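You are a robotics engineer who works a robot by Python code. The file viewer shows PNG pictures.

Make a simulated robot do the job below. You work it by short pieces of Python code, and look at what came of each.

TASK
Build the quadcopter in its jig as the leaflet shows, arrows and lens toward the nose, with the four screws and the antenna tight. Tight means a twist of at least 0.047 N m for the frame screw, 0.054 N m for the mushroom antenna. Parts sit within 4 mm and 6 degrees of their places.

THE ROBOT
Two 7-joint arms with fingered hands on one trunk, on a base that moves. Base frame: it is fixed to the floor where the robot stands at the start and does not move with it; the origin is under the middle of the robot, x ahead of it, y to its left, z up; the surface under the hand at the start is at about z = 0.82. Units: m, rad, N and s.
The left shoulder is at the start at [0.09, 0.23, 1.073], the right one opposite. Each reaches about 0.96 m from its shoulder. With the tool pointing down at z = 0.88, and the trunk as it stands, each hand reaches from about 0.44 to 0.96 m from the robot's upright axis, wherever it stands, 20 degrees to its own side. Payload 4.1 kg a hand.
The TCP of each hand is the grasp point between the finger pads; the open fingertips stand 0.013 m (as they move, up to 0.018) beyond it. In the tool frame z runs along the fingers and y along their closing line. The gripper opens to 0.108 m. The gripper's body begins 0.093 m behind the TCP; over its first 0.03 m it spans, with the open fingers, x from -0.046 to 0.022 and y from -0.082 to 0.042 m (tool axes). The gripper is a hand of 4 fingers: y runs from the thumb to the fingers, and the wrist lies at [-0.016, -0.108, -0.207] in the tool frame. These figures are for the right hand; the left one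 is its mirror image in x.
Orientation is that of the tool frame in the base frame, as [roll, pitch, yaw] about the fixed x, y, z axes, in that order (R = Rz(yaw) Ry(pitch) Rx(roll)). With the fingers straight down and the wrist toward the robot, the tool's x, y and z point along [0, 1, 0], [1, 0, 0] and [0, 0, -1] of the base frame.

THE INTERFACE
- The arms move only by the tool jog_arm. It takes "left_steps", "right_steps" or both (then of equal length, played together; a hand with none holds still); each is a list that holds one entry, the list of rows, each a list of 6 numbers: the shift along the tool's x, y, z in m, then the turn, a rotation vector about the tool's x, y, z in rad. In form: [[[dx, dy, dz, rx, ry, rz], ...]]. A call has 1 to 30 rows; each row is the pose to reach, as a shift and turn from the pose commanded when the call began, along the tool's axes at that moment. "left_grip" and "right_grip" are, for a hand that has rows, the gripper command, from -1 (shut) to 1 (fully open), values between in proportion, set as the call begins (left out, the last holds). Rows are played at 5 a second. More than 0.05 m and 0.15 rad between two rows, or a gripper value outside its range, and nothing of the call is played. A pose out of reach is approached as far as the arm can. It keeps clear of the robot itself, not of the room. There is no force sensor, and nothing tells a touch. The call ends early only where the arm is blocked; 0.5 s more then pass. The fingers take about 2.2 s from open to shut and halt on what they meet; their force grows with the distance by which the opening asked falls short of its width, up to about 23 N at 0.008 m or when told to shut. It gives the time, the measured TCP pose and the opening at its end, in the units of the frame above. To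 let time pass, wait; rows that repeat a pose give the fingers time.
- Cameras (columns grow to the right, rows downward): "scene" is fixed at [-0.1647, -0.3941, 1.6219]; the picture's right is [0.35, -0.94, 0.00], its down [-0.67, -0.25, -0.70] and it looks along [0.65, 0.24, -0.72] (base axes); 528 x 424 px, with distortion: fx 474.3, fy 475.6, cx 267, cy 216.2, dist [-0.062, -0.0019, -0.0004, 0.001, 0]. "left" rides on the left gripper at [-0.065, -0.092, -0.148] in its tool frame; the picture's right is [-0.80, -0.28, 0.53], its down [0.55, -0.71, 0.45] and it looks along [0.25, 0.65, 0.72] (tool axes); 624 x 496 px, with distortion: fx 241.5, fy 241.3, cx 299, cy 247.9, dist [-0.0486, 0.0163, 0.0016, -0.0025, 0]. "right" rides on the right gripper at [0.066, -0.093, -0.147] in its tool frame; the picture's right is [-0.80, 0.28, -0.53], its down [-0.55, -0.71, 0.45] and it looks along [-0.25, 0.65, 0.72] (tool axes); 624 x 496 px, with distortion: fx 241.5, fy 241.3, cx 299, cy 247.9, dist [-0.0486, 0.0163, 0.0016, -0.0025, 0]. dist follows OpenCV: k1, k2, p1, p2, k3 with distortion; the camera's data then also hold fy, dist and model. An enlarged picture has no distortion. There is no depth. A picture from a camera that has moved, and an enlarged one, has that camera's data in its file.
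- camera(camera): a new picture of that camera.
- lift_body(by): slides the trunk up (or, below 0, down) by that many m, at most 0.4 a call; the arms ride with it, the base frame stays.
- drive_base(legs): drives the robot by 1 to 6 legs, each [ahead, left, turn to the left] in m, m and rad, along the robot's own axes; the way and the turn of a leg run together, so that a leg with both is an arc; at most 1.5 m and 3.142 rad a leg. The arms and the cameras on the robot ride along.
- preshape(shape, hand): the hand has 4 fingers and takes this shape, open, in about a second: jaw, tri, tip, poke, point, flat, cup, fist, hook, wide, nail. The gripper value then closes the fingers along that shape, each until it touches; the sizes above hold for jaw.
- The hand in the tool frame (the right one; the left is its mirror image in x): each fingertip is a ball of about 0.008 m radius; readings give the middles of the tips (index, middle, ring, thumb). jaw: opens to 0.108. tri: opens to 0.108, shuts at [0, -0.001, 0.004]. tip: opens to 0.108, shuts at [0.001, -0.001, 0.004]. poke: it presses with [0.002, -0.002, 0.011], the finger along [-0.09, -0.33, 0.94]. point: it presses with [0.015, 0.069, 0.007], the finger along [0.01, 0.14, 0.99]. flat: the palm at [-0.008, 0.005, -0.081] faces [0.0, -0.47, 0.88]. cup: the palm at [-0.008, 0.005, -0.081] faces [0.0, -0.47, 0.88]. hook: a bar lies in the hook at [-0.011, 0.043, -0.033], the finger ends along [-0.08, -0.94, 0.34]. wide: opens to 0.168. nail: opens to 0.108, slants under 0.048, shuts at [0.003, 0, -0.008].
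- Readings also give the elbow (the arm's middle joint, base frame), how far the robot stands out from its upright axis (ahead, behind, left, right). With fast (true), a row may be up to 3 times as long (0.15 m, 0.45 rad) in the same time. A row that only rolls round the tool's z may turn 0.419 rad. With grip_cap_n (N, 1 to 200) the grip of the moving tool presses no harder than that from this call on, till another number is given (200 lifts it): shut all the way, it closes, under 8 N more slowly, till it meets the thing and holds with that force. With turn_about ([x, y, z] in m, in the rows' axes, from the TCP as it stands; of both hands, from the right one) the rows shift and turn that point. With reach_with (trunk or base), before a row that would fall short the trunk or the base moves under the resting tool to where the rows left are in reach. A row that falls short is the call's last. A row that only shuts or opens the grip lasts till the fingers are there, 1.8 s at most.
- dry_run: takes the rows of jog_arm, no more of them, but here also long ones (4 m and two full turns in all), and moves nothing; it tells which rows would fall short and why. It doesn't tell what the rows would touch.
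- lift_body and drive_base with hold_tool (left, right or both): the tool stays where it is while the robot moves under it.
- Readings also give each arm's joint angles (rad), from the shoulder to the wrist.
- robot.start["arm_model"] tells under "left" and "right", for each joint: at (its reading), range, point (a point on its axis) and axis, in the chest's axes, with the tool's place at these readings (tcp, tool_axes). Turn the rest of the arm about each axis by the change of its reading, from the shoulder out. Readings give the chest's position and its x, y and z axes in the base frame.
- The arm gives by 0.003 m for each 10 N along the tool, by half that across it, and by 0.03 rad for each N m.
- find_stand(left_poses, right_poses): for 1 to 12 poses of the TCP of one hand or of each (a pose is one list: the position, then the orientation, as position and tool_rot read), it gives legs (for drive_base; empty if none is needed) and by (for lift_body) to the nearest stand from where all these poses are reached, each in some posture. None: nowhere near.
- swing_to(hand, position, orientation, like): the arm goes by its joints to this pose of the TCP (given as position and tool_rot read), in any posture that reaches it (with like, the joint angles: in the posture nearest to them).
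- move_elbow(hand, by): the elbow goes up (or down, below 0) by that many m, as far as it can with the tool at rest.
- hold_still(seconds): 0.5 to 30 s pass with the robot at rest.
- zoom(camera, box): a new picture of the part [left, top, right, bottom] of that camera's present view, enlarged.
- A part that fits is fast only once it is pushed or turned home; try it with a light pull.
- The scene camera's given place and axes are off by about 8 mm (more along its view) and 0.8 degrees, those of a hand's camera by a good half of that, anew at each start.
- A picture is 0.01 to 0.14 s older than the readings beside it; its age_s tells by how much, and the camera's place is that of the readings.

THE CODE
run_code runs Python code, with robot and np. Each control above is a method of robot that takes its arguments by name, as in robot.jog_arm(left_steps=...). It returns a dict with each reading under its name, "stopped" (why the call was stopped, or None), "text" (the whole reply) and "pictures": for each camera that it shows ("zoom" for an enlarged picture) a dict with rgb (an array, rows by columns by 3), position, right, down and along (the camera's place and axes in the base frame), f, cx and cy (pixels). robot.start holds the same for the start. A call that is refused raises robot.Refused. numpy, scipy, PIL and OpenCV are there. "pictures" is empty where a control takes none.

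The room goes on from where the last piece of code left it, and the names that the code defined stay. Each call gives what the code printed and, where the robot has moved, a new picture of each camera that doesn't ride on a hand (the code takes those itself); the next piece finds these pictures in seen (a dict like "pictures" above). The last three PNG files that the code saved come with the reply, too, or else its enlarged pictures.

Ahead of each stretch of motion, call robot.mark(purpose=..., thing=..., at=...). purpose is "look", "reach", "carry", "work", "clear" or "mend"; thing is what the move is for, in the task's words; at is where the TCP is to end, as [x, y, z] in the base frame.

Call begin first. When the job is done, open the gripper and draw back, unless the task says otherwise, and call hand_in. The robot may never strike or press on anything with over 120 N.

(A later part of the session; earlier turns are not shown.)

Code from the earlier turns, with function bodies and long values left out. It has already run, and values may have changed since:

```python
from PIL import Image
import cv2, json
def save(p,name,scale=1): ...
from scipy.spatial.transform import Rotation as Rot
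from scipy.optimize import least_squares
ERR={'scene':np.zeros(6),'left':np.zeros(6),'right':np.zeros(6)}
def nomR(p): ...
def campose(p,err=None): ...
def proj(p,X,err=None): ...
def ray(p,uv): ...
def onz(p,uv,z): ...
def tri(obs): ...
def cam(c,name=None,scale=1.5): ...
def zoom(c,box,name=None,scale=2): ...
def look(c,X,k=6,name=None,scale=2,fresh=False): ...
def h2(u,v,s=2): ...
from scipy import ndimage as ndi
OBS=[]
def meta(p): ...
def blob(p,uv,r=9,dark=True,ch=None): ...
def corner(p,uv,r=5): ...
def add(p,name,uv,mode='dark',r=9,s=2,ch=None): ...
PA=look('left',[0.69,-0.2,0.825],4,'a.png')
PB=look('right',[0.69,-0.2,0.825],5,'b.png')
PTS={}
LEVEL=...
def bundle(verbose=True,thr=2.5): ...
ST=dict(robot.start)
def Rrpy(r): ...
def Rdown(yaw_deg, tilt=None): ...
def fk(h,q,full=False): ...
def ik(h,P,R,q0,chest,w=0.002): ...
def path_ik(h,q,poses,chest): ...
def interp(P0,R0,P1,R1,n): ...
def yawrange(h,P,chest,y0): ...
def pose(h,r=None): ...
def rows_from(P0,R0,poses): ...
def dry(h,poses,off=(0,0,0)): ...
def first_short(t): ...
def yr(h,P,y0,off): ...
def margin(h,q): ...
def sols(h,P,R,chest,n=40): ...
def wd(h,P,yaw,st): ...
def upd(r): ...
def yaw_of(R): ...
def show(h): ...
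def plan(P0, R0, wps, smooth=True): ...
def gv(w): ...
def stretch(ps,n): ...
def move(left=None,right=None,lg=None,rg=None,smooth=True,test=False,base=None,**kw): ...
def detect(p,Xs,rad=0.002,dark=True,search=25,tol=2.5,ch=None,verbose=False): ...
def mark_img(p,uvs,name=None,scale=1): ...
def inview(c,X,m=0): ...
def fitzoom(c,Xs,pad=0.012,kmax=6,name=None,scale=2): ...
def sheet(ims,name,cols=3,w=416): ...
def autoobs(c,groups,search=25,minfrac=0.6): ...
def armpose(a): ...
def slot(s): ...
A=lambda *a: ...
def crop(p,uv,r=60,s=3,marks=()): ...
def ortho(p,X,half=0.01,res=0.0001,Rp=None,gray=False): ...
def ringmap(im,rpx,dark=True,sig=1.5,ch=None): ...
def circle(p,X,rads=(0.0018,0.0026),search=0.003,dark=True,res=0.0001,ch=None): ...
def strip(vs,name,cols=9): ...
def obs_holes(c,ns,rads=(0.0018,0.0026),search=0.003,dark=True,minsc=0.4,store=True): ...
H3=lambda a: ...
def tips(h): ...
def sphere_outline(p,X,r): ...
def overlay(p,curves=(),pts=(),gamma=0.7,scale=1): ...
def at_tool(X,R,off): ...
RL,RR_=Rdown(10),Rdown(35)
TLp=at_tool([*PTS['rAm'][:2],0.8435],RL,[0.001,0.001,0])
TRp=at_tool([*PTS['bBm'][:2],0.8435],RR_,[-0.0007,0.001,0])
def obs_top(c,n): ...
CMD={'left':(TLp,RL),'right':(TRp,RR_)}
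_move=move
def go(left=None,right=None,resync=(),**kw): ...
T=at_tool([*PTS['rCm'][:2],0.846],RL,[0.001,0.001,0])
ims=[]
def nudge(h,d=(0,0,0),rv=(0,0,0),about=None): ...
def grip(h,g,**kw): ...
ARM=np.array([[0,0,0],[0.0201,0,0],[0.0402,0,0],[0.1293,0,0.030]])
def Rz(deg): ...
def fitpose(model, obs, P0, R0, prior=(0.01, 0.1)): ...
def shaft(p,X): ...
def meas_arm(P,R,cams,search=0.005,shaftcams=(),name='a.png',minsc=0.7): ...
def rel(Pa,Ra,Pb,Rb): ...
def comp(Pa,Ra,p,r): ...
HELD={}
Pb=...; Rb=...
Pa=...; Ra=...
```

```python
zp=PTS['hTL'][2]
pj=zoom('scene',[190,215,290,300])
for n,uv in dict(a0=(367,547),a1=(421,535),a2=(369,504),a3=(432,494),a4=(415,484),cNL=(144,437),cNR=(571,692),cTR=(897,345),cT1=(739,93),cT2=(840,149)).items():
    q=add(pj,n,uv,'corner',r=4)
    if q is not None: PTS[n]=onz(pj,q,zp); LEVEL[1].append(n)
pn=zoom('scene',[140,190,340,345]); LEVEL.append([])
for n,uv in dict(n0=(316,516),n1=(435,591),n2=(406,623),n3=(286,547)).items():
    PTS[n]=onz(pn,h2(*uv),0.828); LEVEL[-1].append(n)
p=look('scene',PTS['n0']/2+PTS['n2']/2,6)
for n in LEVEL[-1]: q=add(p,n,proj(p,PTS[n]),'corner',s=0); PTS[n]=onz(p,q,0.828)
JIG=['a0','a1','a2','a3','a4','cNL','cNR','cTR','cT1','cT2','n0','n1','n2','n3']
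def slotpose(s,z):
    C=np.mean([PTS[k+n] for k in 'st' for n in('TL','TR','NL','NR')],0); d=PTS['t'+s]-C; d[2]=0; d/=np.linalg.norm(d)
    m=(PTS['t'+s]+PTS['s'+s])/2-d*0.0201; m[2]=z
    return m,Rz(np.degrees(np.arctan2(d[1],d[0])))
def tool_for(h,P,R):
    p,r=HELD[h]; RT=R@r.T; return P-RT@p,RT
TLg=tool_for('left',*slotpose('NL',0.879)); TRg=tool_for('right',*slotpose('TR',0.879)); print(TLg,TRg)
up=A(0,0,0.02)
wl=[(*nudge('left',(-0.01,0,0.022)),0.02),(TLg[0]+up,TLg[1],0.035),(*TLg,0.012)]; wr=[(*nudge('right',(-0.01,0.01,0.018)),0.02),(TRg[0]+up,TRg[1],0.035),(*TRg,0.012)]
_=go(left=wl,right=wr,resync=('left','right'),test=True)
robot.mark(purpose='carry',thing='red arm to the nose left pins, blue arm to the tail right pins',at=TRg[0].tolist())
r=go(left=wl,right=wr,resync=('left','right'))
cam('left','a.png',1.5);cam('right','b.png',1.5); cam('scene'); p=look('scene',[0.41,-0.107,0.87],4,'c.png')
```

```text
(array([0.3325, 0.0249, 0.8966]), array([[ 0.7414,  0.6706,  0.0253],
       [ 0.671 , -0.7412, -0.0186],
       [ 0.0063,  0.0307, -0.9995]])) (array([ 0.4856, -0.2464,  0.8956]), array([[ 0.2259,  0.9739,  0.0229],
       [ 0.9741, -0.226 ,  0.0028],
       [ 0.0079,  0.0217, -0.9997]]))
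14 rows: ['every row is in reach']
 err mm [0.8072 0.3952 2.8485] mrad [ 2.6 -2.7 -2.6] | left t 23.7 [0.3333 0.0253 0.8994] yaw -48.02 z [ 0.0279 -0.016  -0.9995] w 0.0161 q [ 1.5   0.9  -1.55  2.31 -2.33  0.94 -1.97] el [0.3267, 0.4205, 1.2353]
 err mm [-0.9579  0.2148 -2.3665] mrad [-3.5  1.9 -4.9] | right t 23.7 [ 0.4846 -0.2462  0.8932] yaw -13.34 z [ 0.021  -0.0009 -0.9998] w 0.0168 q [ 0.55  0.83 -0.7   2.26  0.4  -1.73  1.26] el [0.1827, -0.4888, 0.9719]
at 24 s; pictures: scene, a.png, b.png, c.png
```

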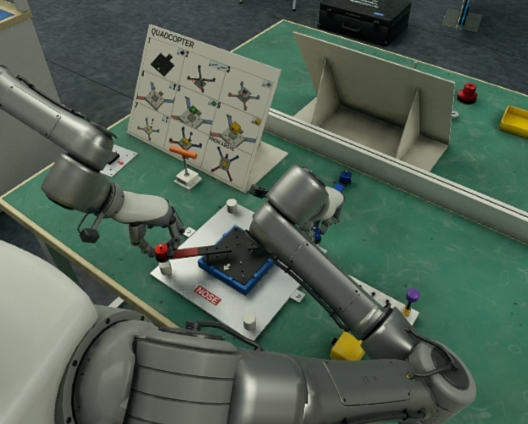

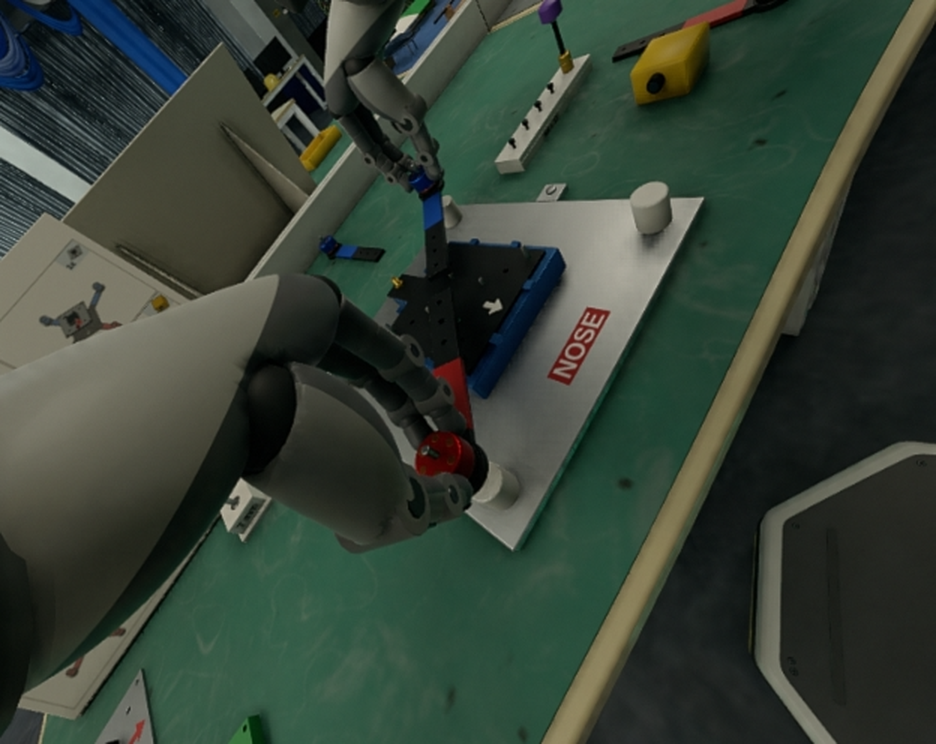

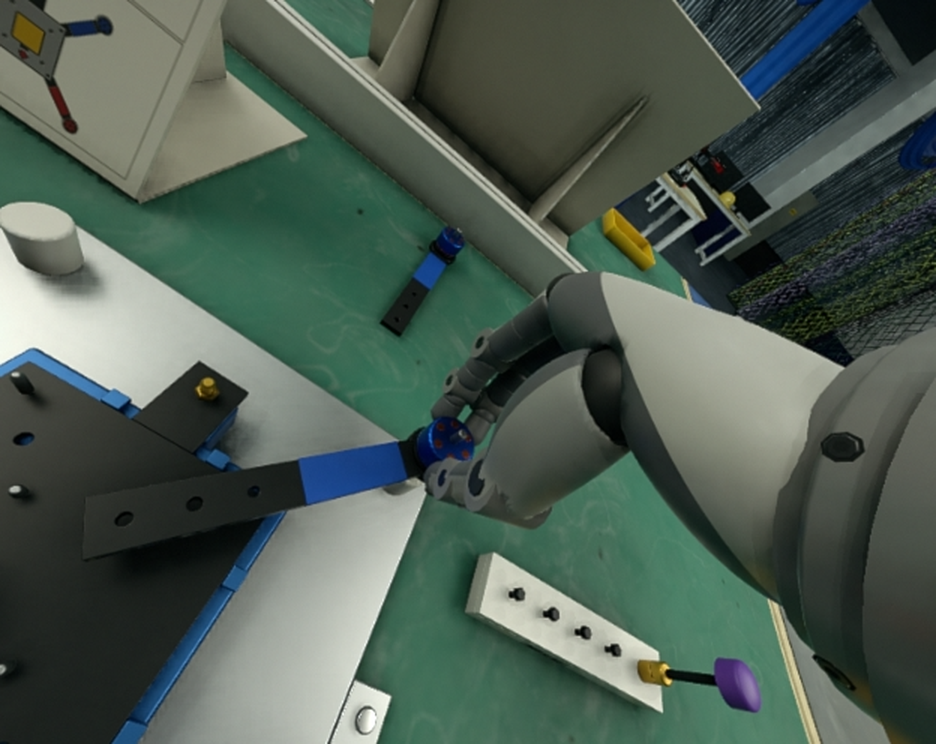

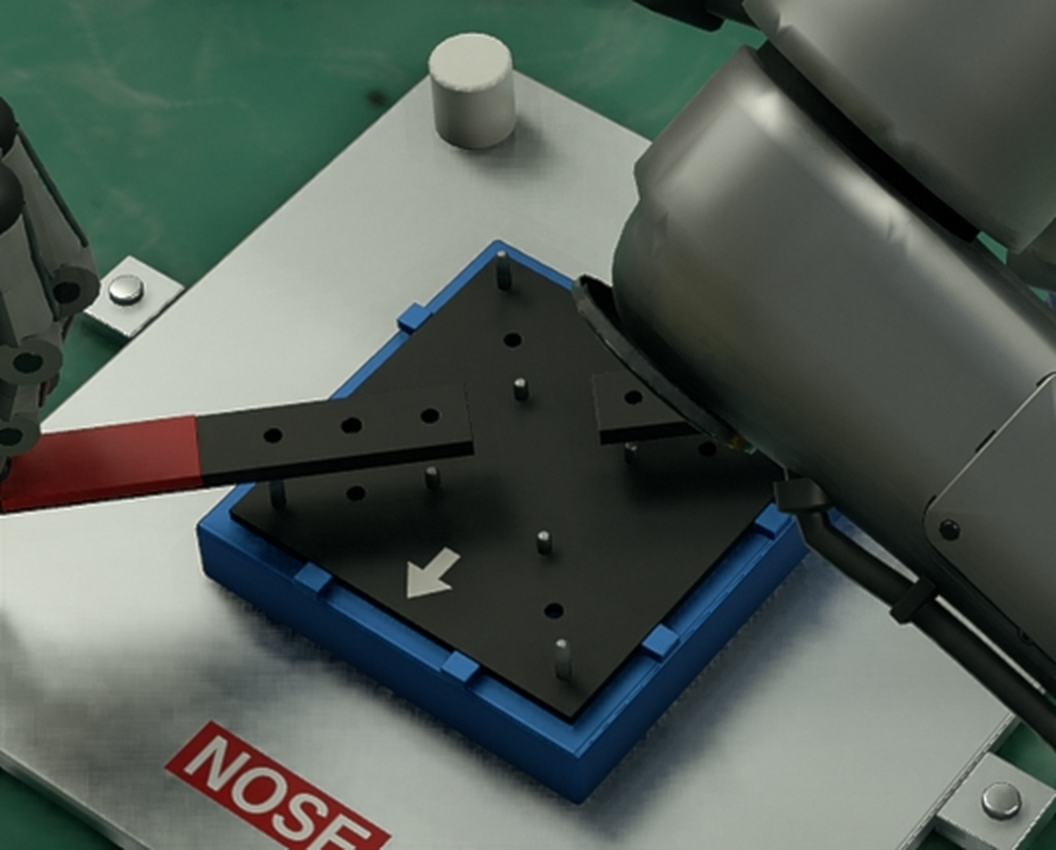

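```python
VIEW={}
def vkey(p): return (p['cam'],)+tuple(np.round(p['position'],4))
def campose(p,err=None):
    e=(ERR[p['cam']] if err is None else err)+VIEW.get(vkey(p),0)
    R=nomR(p); return np.array(p['position'])+R@e[:3], R@Rot.from_rotvec(e[3:]).as_matrix()
def bund(verbose=True):
    K,keys=bundle(verbose)
    for k,kk in zip(keys,K): VIEW[k]=kk
    return K,keys
ALLP=['sTL','sTR','sNL','sNR','tTL','tTR','tNL','tNR']
ZL1=fitzoom('left',[PTS[n] for n in ALLP+['a0']],0.01); ZL2=fitzoom('left',[PTS[n] for n in JIG[-4:]],0.01)
ZR1=fitzoom('right',[PTS[n] for n in ['tTL','sTL','cT1','cT2','tTR']],0.01)
def lab(p,names,name,scale=2,gamma=0.6):
    im=overlay(p,pts=[proj(p,PTS[n]) for n in names],gamma=gamma,scale=scale)
    for n in names: cv2.putText(im,n,tuple(int(x*scale+6) for x in proj(p,PTS[n])),0,0.45,(255,255,0),1)
    Image.fromarray(im).save(name)
lab(ZL1,ALLP+JIG+['hTL','hTR','hNL','hNR'],'a.png'); lab(ZR1,ALLP+JIG+['hTL','sma'],'b.png'); lab(ZL2,JIG[-4:],'c.png',1)
```

```text
at 24 s; pictures: a.png, b.png, c.png
```

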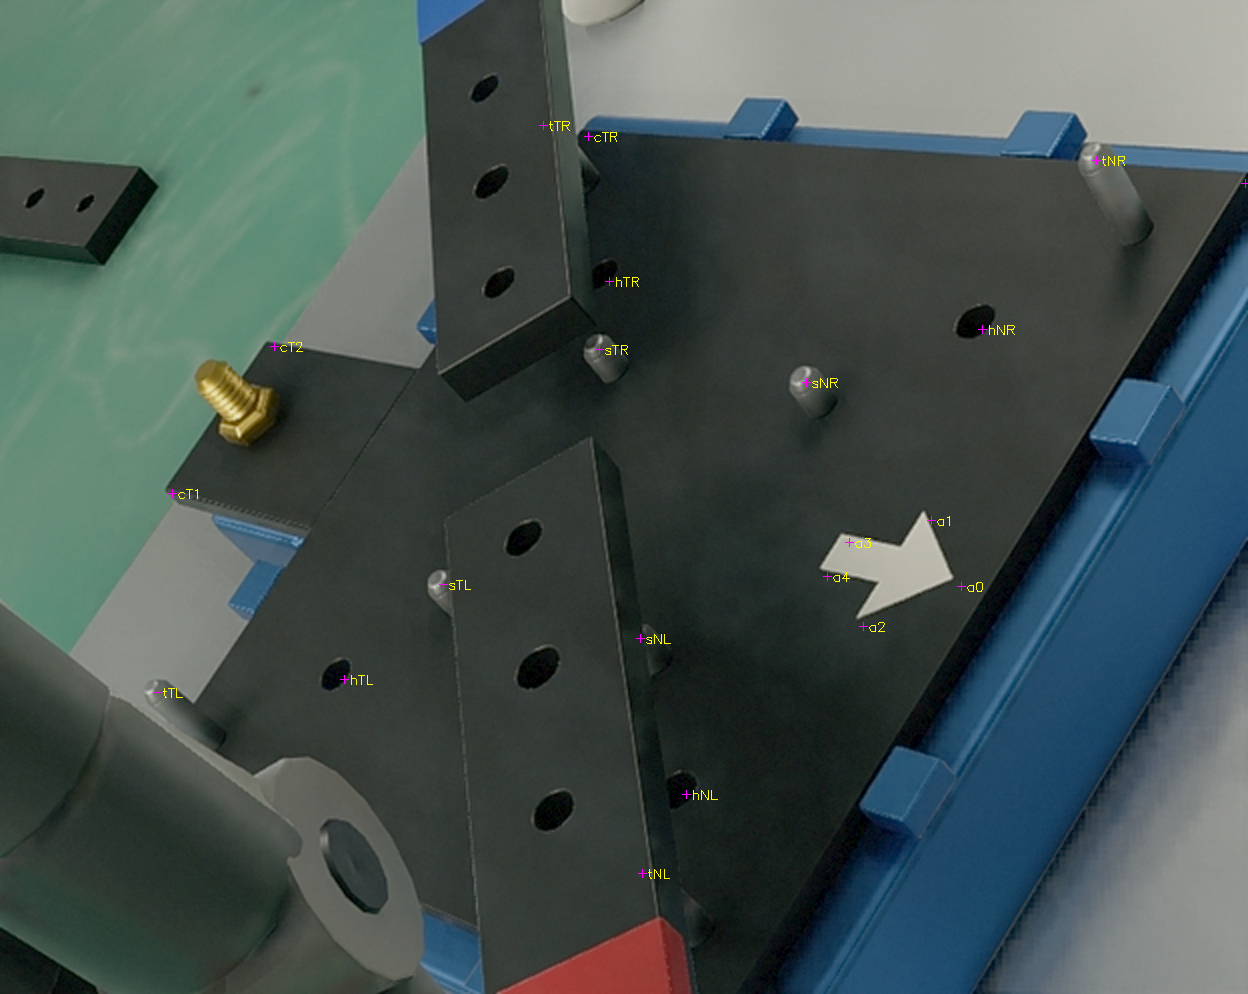

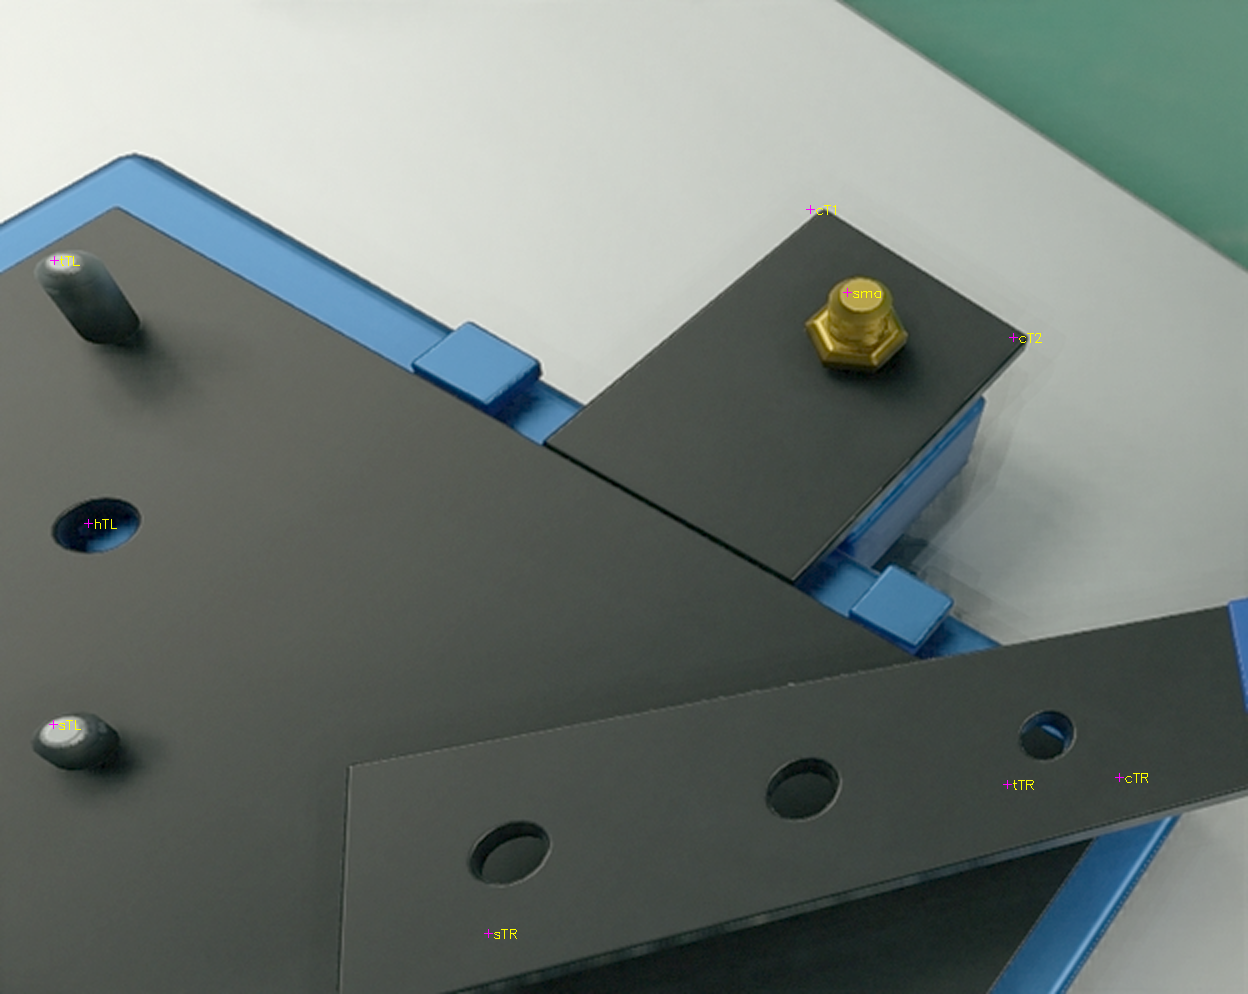

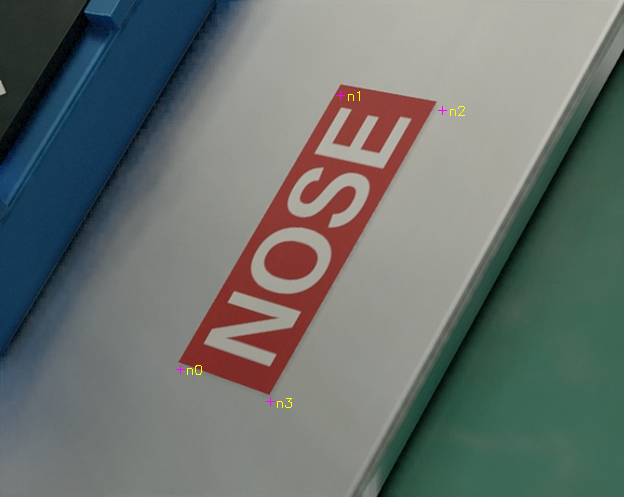

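```python
for n,uv in dict(a0=(953,578),a1=(924,511),a2=(857,619),a3=(842,533),a4=(820,568),cT1=(166,489),cT2=(268,341)).items(): add(ZL1,n,uv,'corner',r=4)
for n,uv in dict(sTL=(437,577),sTR=(596,342),sNR=(803,373),tNR=(1093,149),tTL=(152,686),sma=(210,369)).items(): add(ZL1,n,uv,'raw')
for n in('hTL','hNR'): OBS.append((meta(ZL1),circle(ZL1,PTS[n],(0.002,0.0027))['uv'],n))
for n,uv in dict(n0=(178,361),n1=(341,84),n2=(436,101),n3=(269,394)).items(): add(ZL2,n,uv,'corner',s=1)
for n,uv in dict(tTL=(62,261),sTL=(61,730),hTL=(96,524),sma=(861,295)).items(): add(ZR1,n,uv,'raw')
for n,uv in dict(cT1=(825,207),cT2=(1029,339)).items(): add(ZR1,n,uv,'corner',r=4)
def obs_corners(c,ns,r=8,maxd=0.002):
    ns=[n for n in ns if inview(c,PTS[n],4)]; vs=[]
    if not ns: return vs
    p=fitzoom(c,[PTS[n] for n in ns],0.008)
    for n in ns:
        u=proj(p,PTS[n]); q=corner(p,corner(p,u,r),4); d=np.linalg.norm(onz(p,q,PTS[n][2])-PTS[n]); ok=0<np.linalg.norm(q-u) and d<maxd
        print(n,round(d*1000,1),ok,end=' | '); vs.append(cv2.resize(crop(p,u,16,4,[q]),(130,130)))
        if ok: OBS.append((meta(p),q,n))
    print(); return vs
vs=obs_holes('right',H3('bA'))+obs_holes('left',H3('rB'))+obs_holes('left',H3('bA')[:2])
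bund(False)
vs+=obs_corners('right',['k0','k1','k2','k3'])+obs_corners('left',['k0','k1','k3'])
strip(vs,'c.png'); K,keys=bund()
for k,kk in zip(keys,K): print(k[0],np.array(k[1:]),np.round(kk*1000,1))
for s in('NL','TR'): print(s,slotpose(s,0.879)[0],np.degrees(Rot.from_matrix(slotpose(s,0.879)[1]).as_rotvec()[2]),PTS['s'+s],PTS['t'+s])
```

```text
right bA0 [ 1.22 -2.39] 2.3 0.94 | right bA1 [ 1.41 -2.45] 2.6 0.94 | right bA2 [ 1.6  -2.53] 2.3 0.93 | 
left rB0 [ 0.31 -2.59] 2.3 0.13 | left rB1 [ 0.1 -3. ] 1.8 0.13 | left rB2 [-2.8   1.34] 1.8 0.12 | 
left bA0 [ 2.42 -1.66] 2.1 0.86 | left bA1 [ 2.48 -1.73] 2.4 0.86 | 
k0 0.2 True | k1 0.3 True | k2 0.8 True | k3 0.5 True | 
k0 1.1 True | k1 0.9 True | k3 0.0 True | 
rms px 0.3955452962726128 n 217
scene [-8.304  -4.1036  8.8356 -4.1941 -0.9783  7.0802] sd [2.  2.  2.4 0.7 1.6 1.5]
left [ 2.4234 -3.6424  3.4628  0.195   6.8492 -3.4058] sd [1.6 1.4 2.  1.7 1.5 1.8]
right [-1.7301  0.576  -6.1378  4.1369 -0.2892 -4.307 ] sd [1.6 1.4 2.2 1.5 1.5 1.8]
outliers []
view noise rms [0.4775 0.5517 0.513  0.5715 0.7777 0.7882] pt sd [0.9762 0.9629 2.649 ]
left [0.2179 0.0525 1.0438] [0.4 0.2 0.6 0.5 0.3 0.1]
left [ 0.3725 -0.0706  1.4505] [ 0.2 -0.3  0.6 -0.5  0.  -0.8]
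left [ 0.4709 -0.0691  1.3103] [ 0.2  0.5 -0.4 -0.   1.8  1.1]
left [ 0.5699 -0.2451  1.0751] [-0.6 -1.5 -0.4  0.6 -1.3 -1.2]
left [ 0.5704 -0.2511  0.9934] [-0.1  0.6 -0.1 -0.7 -0.   0.4]
right [ 0.2513 -0.447   1.4123] [ 0.2 -0.1 -0.2  0.8 -0.7  0. ]
right [ 0.3491 -0.4458  1.2734] [ 0.4  0.4 -0.3  0.4  0.7 -0.6]
right [ 0.407  -0.162   1.0405] [-1.2  0.1  0.8 -0.3 -0.4 -1.2]
right [ 0.5512 -0.4743  0.9903] [ 0.2 -0.2 -0.9  0.5  0.1  1.1]
right [ 0.552  -0.4719  1.0797] [-0.  -0.1  0.3 -0.9  0.2  0.2]
NL [ 0.3944 -0.0863  0.879 ] 119.1177146706289 [ 0.3943 -0.0861  0.8615] [ 0.3749 -0.0513  0.8687]
TR [ 0.4196 -0.1315  0.879 ] -60.79242392300778 [ 0.4196 -0.1315  0.8614] [ 0.4392 -0.1665  0.8687]
at 24 s; pictures: c.png
```

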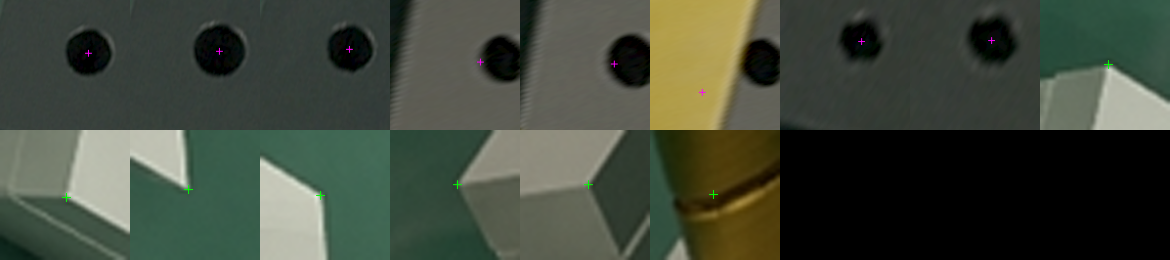

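```python
if OBS[-1][2]=='k3': OBS.pop()
bund(False)
def ringmap(im,rpx,dark=True,sig=1.5,ch=None):
    g=im.astype(float); g=g.mean(2) if ch is None else g@np.array(ch,float)
    g=ndi.gaussian_filter(np.log(g+12),sig if dark is not None else 1.0); gy,gx=np.gradient(g); m=np.hypot(gx,gy); k=1/(m+np.percentile(m,80)+1e-9); gx*=k; gy*=k
    n=int(rpx+4); y,x=np.mgrid[-n:n+1,-n:n+1]; r=np.hypot(x,y)+1e-9; w=np.exp(-((r-rpx)/1.2)**2/2); w/=w.sum(); f=lambda a,b: cv2.filter2D(a,-1,b)
    if dark is None: return np.sqrt(np.clip(f(gx*gx,w*x*x/r**2)+2*f(gx*gy,w*x*y/r**2)+f(gy*gy,w*y*y/r**2),0,None))
    return (f(gx,w*x/r)+f(gy,w*y/r))*(1 if dark else -1)
def meas_arm(P,R,cams,search=0.004,shaftcams=(),name='a.png',minsc=0.6):
    X=P+ARM@R.T; obs=[]; vs=[]
    for cc in cams:
        c,ids=cc[:2]; dark=cc[2] if len(cc)>2 else True
        ids=[i for i in ids if inview(c,X[i],3)]
        if not ids: continue
        p=fitzoom(c,X[ids],0.012)
        for i in ids:
            d=circle(p,X[i],(0.0021,0.0024) if i!=1 else (0.0024,0.0027),search,dark); vs.append(d['vis']); print(c,i,np.round((d['X']-X[i])[:2]*1000,1),round(d['score'],2),end=' | ')
            if d['score']>minsc: obs.append((p,d['uv'],i))
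    for c in shaftcams:
        p=look(c,X[3],6); q=shaft(p,X[3]); obs.append((p,q,3)); vs.append(cv2.resize(crop(p,q,40,2,[q]),(130,130)))
    print(); strip(vs,name,11); P2,R2,rr=fitpose(ARM,obs,P,R); print('res mm',np.round(np.linalg.norm(rr,axis=1),2))
    print('hole0',P2,'yaw/pitch/roll deg',np.round(Rot.from_matrix(R2).as_euler('ZYX',degrees=True),2)); return P2,R2
def report(P,R,s):
    X=P+ARM@R.T; Ps,Rs=slotpose(s,0); print(s,'hole-pin mm (along,across): inner',np.round((Rs.T@(X[0]-PTS['s'+s]))*1000,2),'outer',np.round((Rs.T@(X[2]-PTS['t'+s]))*1000,2))
Pa,Ra=meas_arm(*comp(*pose('left'),*HELD['left']),[('scene',[0,1,2]),('left',[0,1,2])],shaftcams=['left','scene'],name='a.png'); report(Pa,Ra,'NL')
Pb,Rb=meas_arm(*comp(*pose('right'),*HELD['right']),[('scene',[0]),('left',[0,1,2]),('right',[0,1,2],None)],shaftcams=['right'],name='b.png'); report(Pb,Rb,'TR')
```

```text
scene 0 [ 0.2 -0.2] 0.97 | scene 1 [ 0.3 -0.3] 0.94 | scene 2 [ 0.2 -0.5] 0.97 | left 0 [-0.   1.9] 0.94 | left 1 [0.1 1.6] 0.94 | left 2 [0.1 1.3] 0.95 | 
res mm [0.23 0.11 0.17 0.11 0.13 0.25 1.02 7.21]
hole0 [ 0.3971 -0.0856  0.8802] yaw/pitch/roll deg [119.48   0.12  20.95]
NL hole-pin mm (along,across): inner [-0.99 -2.48 18.62] outer [-0.64 -2.13 11.28]
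scene 0 [3.5 0.2] 0.9 | left 0 [3.3 2.5] 0.59 | left 1 [3.3 2.2] 0.87 | left 2 [3.  1.7] 0.88 | right 0 [ 4.1 -0.1] 0.56 | right 1 [4.  0.4] 0.75 | right 2 [4.  0.3] 0.86 | 
res mm [0.08 0.55 0.19 0.16 0.31 0.09]
hole0 [ 0.4242 -0.1307  0.8754] yaw/pitch/roll deg [-61.22   0.09   3.2 ]
TR hole-pin mm (along,across): inner [ 1.6   4.17 13.93] outer [1.73 3.84 6.55]
at 24 s; pictures: a.png, b.png
```

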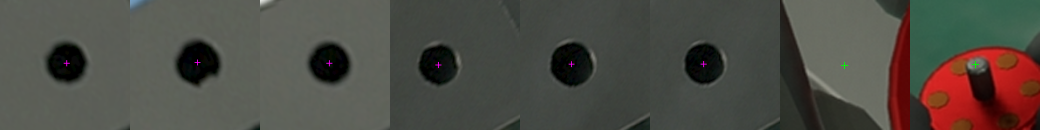

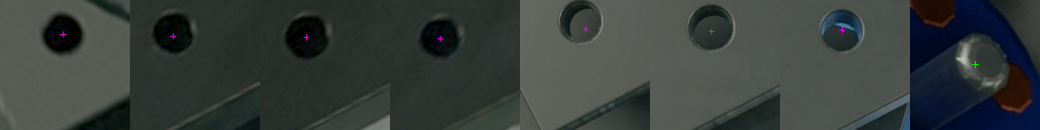

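```python
def shaft(p,X):
    u=proj(p,X); c,R=campose(p); rp=0.002*p['f']/((X-c)@R[:,2])
    g=np.log(p['rgb'].astype(float).min(2)+10); g=-ndi.gaussian_laplace(g,rp*0.7); H,W=g.shape; y,x=np.mgrid[:H,:W]; g=np.where(np.hypot(x-u[0],y-u[1])<rp*1.5,g,-9); k=np.unravel_index(np.argmax(g),g.shape)
    return np.array([k[1],k[0]],float)
Pa,Ra=meas_arm(*comp(*pose('left'),*HELD['left']),[('scene',[0,1,2]),('left',[0,1,2])],shaftcams=['scene'],name='a.png'); report(Pa,Ra,'NL')
def seg(a,b,n=25): return np.linspace(a,b,n)
def circ(c,r,n=24):
    t=np.linspace(0,2*np.pi,n,endpoint=False); return np.array(c)+r*np.c_[np.cos(t),np.sin(t),0*t]
W2=0.0102
ARMC=[circ(ARM[0],0.0022,12),circ(ARM[1],0.0025,12),circ(ARM[2],0.0022,12),circ(ARM[3],0.002,10),circ(ARM[3]-[0,0,0.009],0.0135)]+[seg([-0.009,s*W2,z],[0.11,s*W2,z],40) for s in(-1,1) for z in(0,-0.005)]+[seg([-0.009,-W2,z],[-0.009,W2,z],8) for z in(0,-0.005)]
def ov_model(c,P,R,curves,ext,pad=0.012):
    p=fitzoom(c,P+np.array(ext)@R.T,pad); return overlay(p,[proj(p,P+cv@R.T) for cv in curves],gamma=0.6)
sheet([ov_model('left',Pa,Ra,ARMC,ARM,0.018),ov_model('scene',Pa,Ra,ARMC,ARM,0.018),ov_model('right',Pb,Rb,ARMC,ARM,0.018),ov_model('left',Pb,Rb,ARMC,ARM,0.018)],'b.png',2,624)
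```

```text
scene 0 [ 0.2 -0.2] 0.97 | scene 1 [ 0.3 -0.3] 0.94 | scene 2 [ 0.2 -0.5] 0.97 | left 0 [-0.   1.9] 0.94 | left 1 [0.  1.6] 0.95 | left 2 [0.1 1.3] 0.95 | 
res mm [0.19 0.09 0.17 0.11 0.12 0.14 0.03]
hole0 [ 0.3972 -0.0857  0.8799] yaw/pitch/roll deg [119.62  -0.39  -1.74]
NL hole-pin mm (along,across): inner [-1.08 -2.57 18.38] outer [-0.74 -2.12 11.4 ]
at 24 s; pictures: a.png, b.png
```

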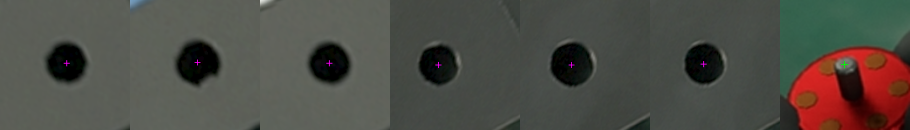

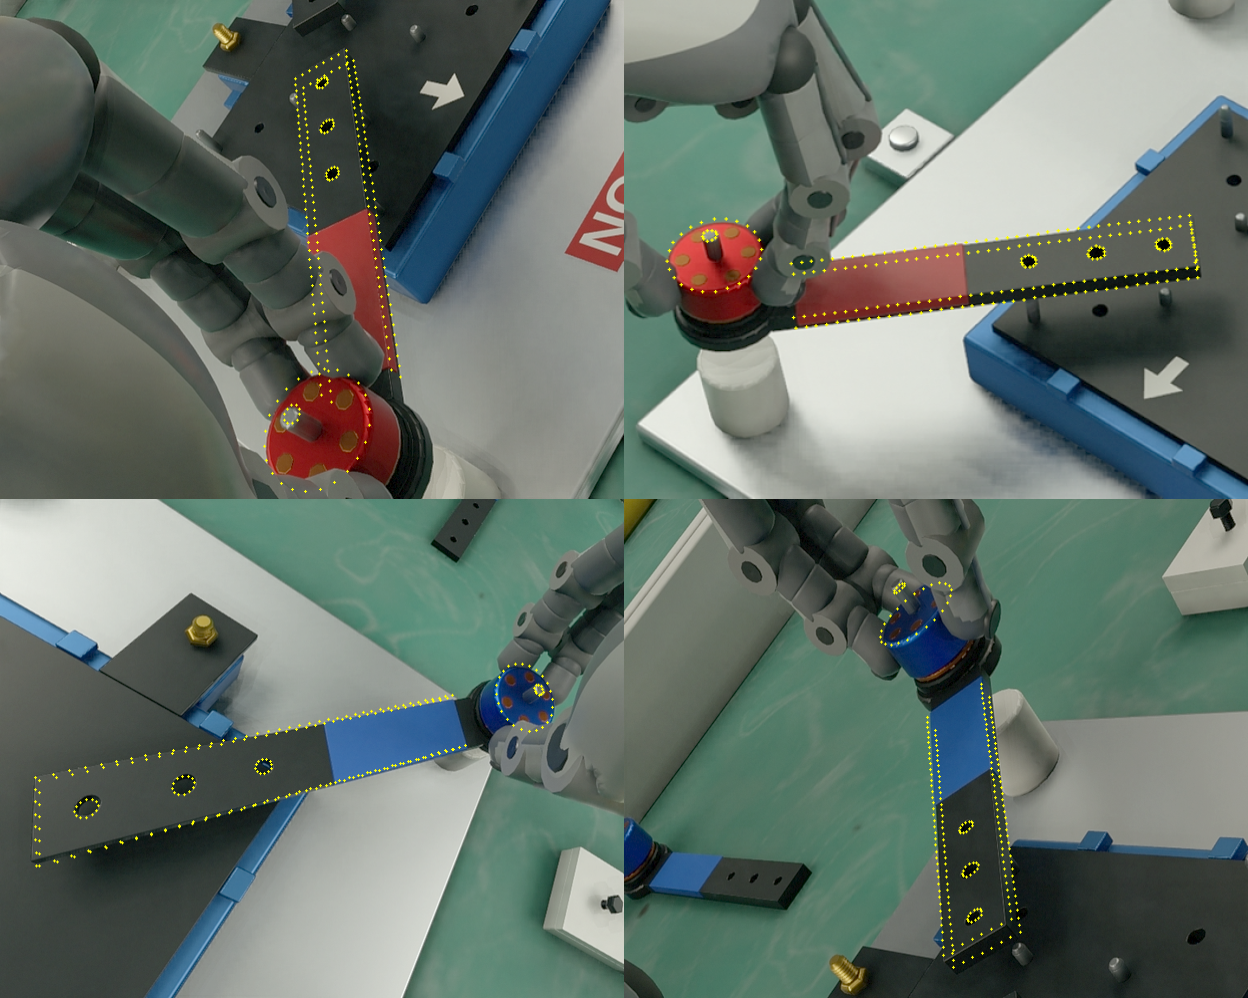

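```python
def corr(h,P,R,Pg,Rg):
    Q=Rg@R.T; Pc,Rc=CMD[h]; return Pg+Q@(Pc-P),Q@Rc
def relocal(c,ims=None):
    cam(c); ns=[n for n in LM[c] if inview(c,PTS[n],4)]; p=fitzoom(c,[PTS[n] for n in ns],0.008); return p
GL=slotpose('NL',0.8755); GR=slotpose('TR',0.8755)
robot.mark(purpose='carry',thing='red arm and blue arm onto their pins',at=corr('right',Pb,Rb,*GR)[0].tolist())
r=go(left=[(*corr('left',Pa,Ra,*GL),0.004)],right=[(*corr('right',Pb,Rb,*GR),0.004)])
for c in('left','right','scene'): cam(c)
vs=obs_corners('left',['a0','a1','a2','a3','a4','cT1','cT2'])+obs_corners('left',JIG[-4:])+obs_holes('left',['hTL','hNR'],(0.002,0.0027))+obs_corners('right',['cT1','cT2'])+obs_corners('right',['k0','k1','k2','k3'])+obs_holes('right',H3('bA'))+obs_holes('right',['hTL'],(0.002,0.0027),dark=None)
strip(vs,'c.png',11); bund()
Pa,Ra=meas_arm(*GL,[('scene',[0,1,2]),('left',[0,1,2])],0.003,shaftcams=['left','scene'],name='a.png'); report(Pa,Ra,'NL')
Pb,Rb=meas_arm(*GR,[('scene',[0]),('left',[0,1,2]),('right',[0,1,2],None)],0.003,shaftcams=['right','left'],name='b.png'); report(Pb,Rb,'TR')
```

```text
err mm [-1.2574  0.1937  1.3951] mrad [ 5.5 -2.9 -1.2] | left t 25.7 [0.33   0.0256 0.8927] yaw -48.43 z [ 0.0047 -0.034  -0.9994] w 0.0161 q [ 1.48  0.91 -1.56  2.3  -2.32  0.9  -1.98] el [0.3253, 0.4258, 1.2302]
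 err mm [ 0.5871  0.3645 -2.9346] mrad [-7.3  1.4  1.5] | right t 25.7 [ 0.4835 -0.2456  0.893 ] yaw -12.58 z [-0.0264 -0.033  -0.9991] w 0.0166 q [ 0.58  0.83 -0.71  2.25  0.44 -1.77  1.24] el [0.1902, -0.4876, 0.9796]
a0 0.8 True | a1 0.7 True | a2 0.7 True | a3 0.7 True | a4 0.7 True | cT1 0.7 True | cT2 0.8 True | 
n0 0.9 True | n1 0.9 True | n2 1.1 True | n3 0.9 True | 
left hTL [0.75 0.31] 2.3 0.92 | left hNR [0.72 0.55] 2.4 0.94 | 
cT1 0.8 True | cT2 0.8 True | 
k0 0.8 True | k1 0.7 True | k2 1.4 True | k3 1.3 True | 
right bA0 [-0.74  0.43] 2.2 0.94 | right bA1 [-0.74  0.47] 2.5 0.93 | right bA2 [-0.79  0.47] 2.2 0.93 | 
right hTL [-0.77  0.16] 2.6 0.92 | 
rms px 0.383013254488345 n 239
scene [-8.1144 -4.167   9.3006 -3.9111 -1.0844  7.3181] sd [1.8 1.9 2.3 0.7 1.4 1.4]
left [ 2.3688 -4.0399  3.4118 -0.0152  6.6831 -3.1184] sd [1.5 1.4 1.9 1.6 1.4 1.7]
right [-1.7214  0.1678 -6.0319  3.9288  0.2544 -4.2248] sd [1.6 1.3 2.  1.4 1.3 1.6]
outliers []
view noise rms [0.4679 0.5326 0.5398 0.6183 0.8525 0.6805] pt sd [0.8622 0.8717 2.5927]
scene 0 [-0.2 -0.7] 0.97 | scene 1 [-0.1 -0.7] 0.95 | scene 2 [-0.2 -0.9] 0.97 | left 0 [ 0.2 -1. ] 0.95 | left 1 [ 0.2 -0.9] 0.95 | left 2 [ 0.2 -0.9] 0.95 | 
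res mm [0.19 0.08 0.12 0.08 0.13 0.24 0.14 0.18]
hole0 [ 0.3944 -0.0869  0.8758] yaw/pitch/roll deg [118.92   0.47   0.65]
NL hole-pin mm (along,across): inner [-0.55  0.54 14.05] outer [-0.19  0.46  6.47]
scene 0 [ 0.3 -0.4] 0.96 | left 0 [-0.   1.2] 0.88 | left 1 [0.2 0.6] 0.87 | left 2 [ 0.4 -0.1] 0.88 | right 0 [ 1.1 -0.1] 0.92 | right 1 [ 0.8 -0.1] 0.93 | right 2 [ 0.5 -0.2] 0.88 | 
res mm [0.15 0.15 0.08 0.24 0.07 0.02 0.08 1.74 0.34]
hole0 [ 0.4209 -0.1312  0.8746] yaw/pitch/roll deg [-61.73  -0.75  -7.23]
TR hole-pin mm (along,across): inner [ 0.24  0.98 12.89] outer [0.38 0.28 6.1 ]
at 26 s; pictures: scene, c.png, a.png, b.png
```

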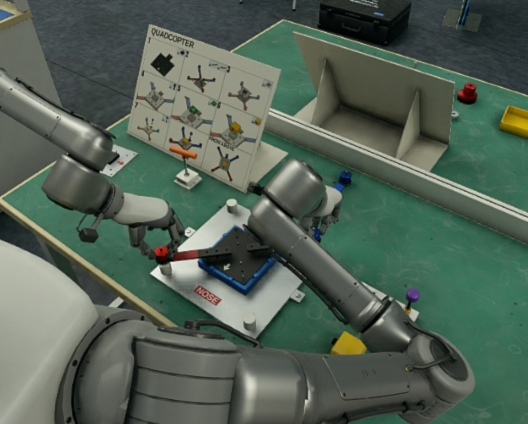

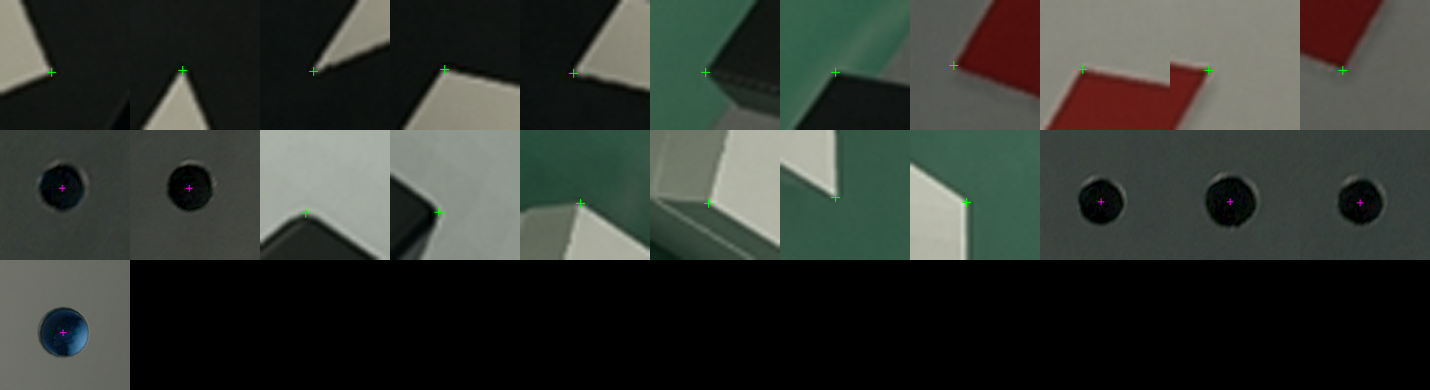

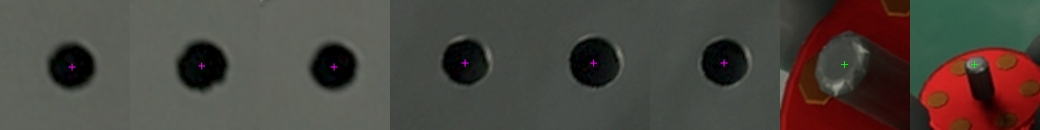

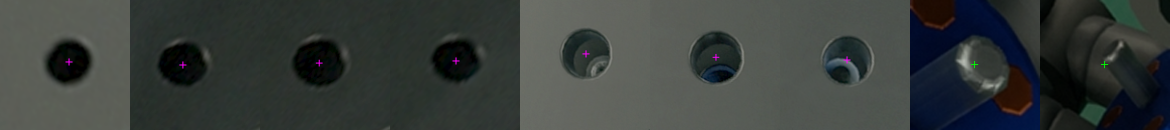

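```python
def edgefit(views,model,P,R,par=(),sched=(1.2,0.8,0.5,0.35,0.3),prior=(0.003,0.05),psig=0.001,vis=None,axes=None):
    # model(par,camera position in part frame)-> pts,tangents ; views: list of pictures
    par=np.array(par,float); P0,R0,par0=P.copy(),R.copy(),par.copy()
    G=[ndi.gaussian_filter(np.log(p['rgb'].astype(np.float32)+12),(0.9,0.9,0)) for p in views]
    for L in sched:
        data=[]
        for p,g in zip(views,G):
            c,Rc=campose(p); cl=R.T@(c-P); M,T=model(par,cl); X=P+M@R.T; uv=proj(p,X); t=proj(p,X+(T@R.T)*1e-4)-uv; t/=np.linalg.norm(t,axis=1)[:,None]+1e-12; n=np.c_[-t[:,1],t[:,0]]
            sc=p['f']/np.mean((X-c)@Rc[:,2])/1000; Lp=max(2.0,L*sc); s=np.arange(-np.ceil(Lp*1.5)-1,np.ceil(Lp*1.5)+1.01,0.5); H,W=g.shape[:2]
            prof=0
            for k in(-1.5,0,1.5):
                q=(uv[:,None]+n[:,None]*s[None,:,None]+t[:,None]*k).astype(np.float32); prof=prof+cv2.remap(g,q[...,0],q[...,1],cv2.INTER_LINEAR,borderMode=cv2.BORDER_REPLICATE)/3
            gr=np.linalg.norm(np.gradient(prof,0.5,axis=1),axis=2); pk=np.zeros_like(gr); pk[:,1:-1]=gr[:,1:-1]*((gr[:,1:-1]>=gr[:,2:])&(gr[:,1:-1]>=gr[:,:-2]))
            k=np.argmax(np.sqrt(pk)*np.exp(-(s/Lp)**2/2),axis=1); i=np.arange(len(k)); k=np.clip(k,1,len(s)-2); a,b,cc=gr[i,k-1],gr[i,k],gr[i,k+1]; d=s[k]+0.5*np.clip(0.5*(a-cc)/np.minimum(a+cc-2*b,-1e-9),-1,1)
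            ok=(b>0.025)&(uv[:,0]>3)&(uv[:,0]<W-3)&(uv[:,1]>3)&(uv[:,1]<H-3)&(np.abs(d)<Lp*1.4)
            if vis is not None: ok&=vis(p,X)
            w=np.clip(b/0.12,0,1)**0.5*ok/np.hypot(0.08*sc,0.35); data.append((p,cl,uv+n*d[:,None],n,w,sc))
        def res(x,raw=False):
            Rr=Rot.from_rotvec(x[3:6]).as_matrix()@R; Pp=P+x[:3]; pp=par+x[6:]; out=[]
            for p,cl,q,n,w,sc in data:
                M,_=model(pp,cl); e=((proj(p,Pp+M@Rr.T)-q)*n).sum(1); out.append(e[w>0]/sc if raw else e*w)
            if raw: return out
            return np.r_[np.concatenate(out),(Pp-P0)/prior[0],Rot.from_matrix(Rr@R0.T).as_rotvec()/prior[1],(pp-par0)/psig]
        s_=least_squares(res,np.zeros(6+len(par)),x_scale=0.001,loss='cauchy',f_scale=1.5,max_nfev=15); x=s_.x; raw=res(x,True)
        P=P+x[:3]; R=Rot.from_rotvec(x[3:6]).as_matrix()@R; par=par+x[6:]
    print(' fit:',[(v['cam'],len(e),round(float(np.median(np.abs(e))),2) if len(e) else None) for v,e in zip(views,raw)],'P',P,'ypr',np.round(Rot.from_matrix(R).as_euler('ZYX',degrees=True),2),np.round(par*1000,2) if len(par) else '')
    return P,R,par
def mseg(a,b,n):
    a,b=np.array(a,float),np.array(b,float); s=(np.arange(n)+0.5)/n; return a+(b-a)*s[:,None],np.tile((b-a)/np.linalg.norm(b-a),(n,1))
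def mcirc(c,r,n,a0=0,a1=2*np.pi):
    t=a0+(a1-a0)*(np.arange(n)+0.5)/n; return np.array(c)+r*np.c_[np.cos(t),np.sin(t),0*t],np.c_[-np.sin(t),np.cos(t),0*t]
def cat(L): return np.vstack([l[0] for l in L]),np.vstack([l[1] for l in L])
APAR=np.array([0.010,-0.009,0.005,0.061,0.107,0.021,0.0092,0.0019,0.0004])
def armmodel(par,cl):
    w,x0,th,s0,s1,zb,rd,rr,ds=(APAR if len(par)==0 else par); L=[mcirc(ARM[i],(0.00225,0.00255,0.00225)[i],20) for i in range(3)]
    for s in(-1,1):
        L+=[mseg([x0+.001,s*w,0],[s0-.002,s*w,0],25),mseg([s0+.002,s*(w+ds),ds],[s1-.002,s*(w+ds),ds],20)]
        if s*cl[1]>0.03: L+=[mseg([x0+.001,s*w,-th],[s0-.002,s*w,-th],25)]
    L+=[mseg([x0,-w,0],[x0,w,0],10),mseg([s0,-w,ds],[s0,w,ds],10),mseg([s1,-w,ds],[s1,w,ds],10)]
    if cl[0]<-0.04: L+=[mseg([x0,-w,-th],[x0,w,-th],10)]
    L+=[mcirc([ARM[3][0]+rd*np.cos(a),rd*np.sin(a),zb],rr,10) for a in np.arange(6)*np.pi/3]
    return cat(L)
def showfit(views,model,P,R,name,par=(),cols=2,w=624):
    sheet([overlay(p,[proj(p,P+model(np.array(par),R.T@(campose(p)[0]-P))[0]@R.T)],gamma=0.6) for p in views],name,cols,w)
# learn the sizes on the blue arm that still lies on the bench
Pq,Rq=PTS['bA0'],Rz(armpose('bA')[1]); ext=Pq+np.array([[-0.01,0,0],[0.14,0,0.02]])@Rq.T
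vw=[fitzoom('right',ext),PA,PB]
im,_,_=ortho(vw[0],Pq+Rq@A(0.1293,0,0.021),0.016,0.0001,(Rq[:,0],-Rq[:,1])); im2,_,_=ortho(vw[0],Pq+Rq@A(0.06,0,0),0.08,0.0005,(Rq[:,0],-Rq[:,1])); Image.fromarray(np.hstack([im,im2])).save('a.png')
```

```text
at 26 s; pictures: a.png
```

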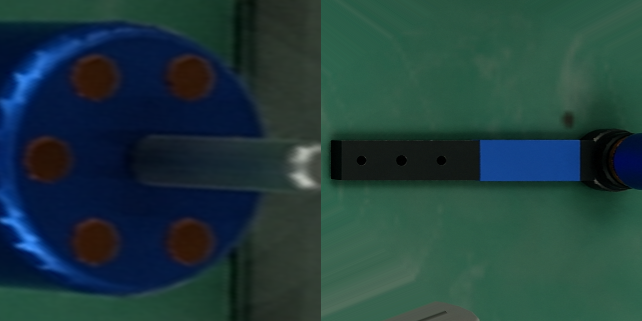

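```python
APAR=np.array([0.010,-0.010,0.005,0.060,0.110,0.020,0.0096,0.0021,0.0002])
_,_,APAR=edgefit(vw,armmodel,Pq,Rq,APAR)
AEXT=np.array([[-0.01,0,0],[0.14,0,0.02],[0.13,0.012,0.02],[0.13,-0.012,0.02]])
def fitarm(P,R,cams,name):
    vs=[]
    for c in cams: vs+=[fitzoom(c,P+AEXT@R.T,0.008)]
    P,R,_=edgefit(vs,armmodel,P,R); showfit(vs,armmodel,P,R,name,cols=3,w=416); return P,R
Pa,Ra=fitarm(Pa,Ra,['left','scene'],'a.png'); report(Pa,Ra,'NL')
Pb,Rb=fitarm(Pb,Rot.from_euler('ZYX',[-61.5,-0.3,-1],degrees=True).as_matrix(),['left','right'],'b.png'); report(Pb,Rb,'TR')
```

```text
fit: [('right', 244, 0.05), ('left', 275, 0.07), ('right', 275, 0.07)] P [ 0.6117 -0.2224  0.8281] ypr [-14.84   0.09  -0.01] [  9.92  -9.8    5.72  59.11 109.25  20.26   9.49   2.31   0.4 ]
 fit: [('left', 253, 0.12), ('scene', 259, 0.16)] P [ 0.3944 -0.087   0.8758] ypr [118.93   0.34   1.58] 
NL hole-pin mm (along,across): inner [-0.64  0.55 14.09] outer [-0.28  0.47  6.6 ]
 fit: [('left', 266, 0.09), ('right', 260, 0.11)] P [ 0.4209 -0.1311  0.8744] ypr [-62.05  -1.38  -4.41] 
TR hole-pin mm (along,across): inner [ 0.13  1.09 12.7 ] outer [0.25 0.16 6.35]
at 26 s; pictures: a.png, b.png
```

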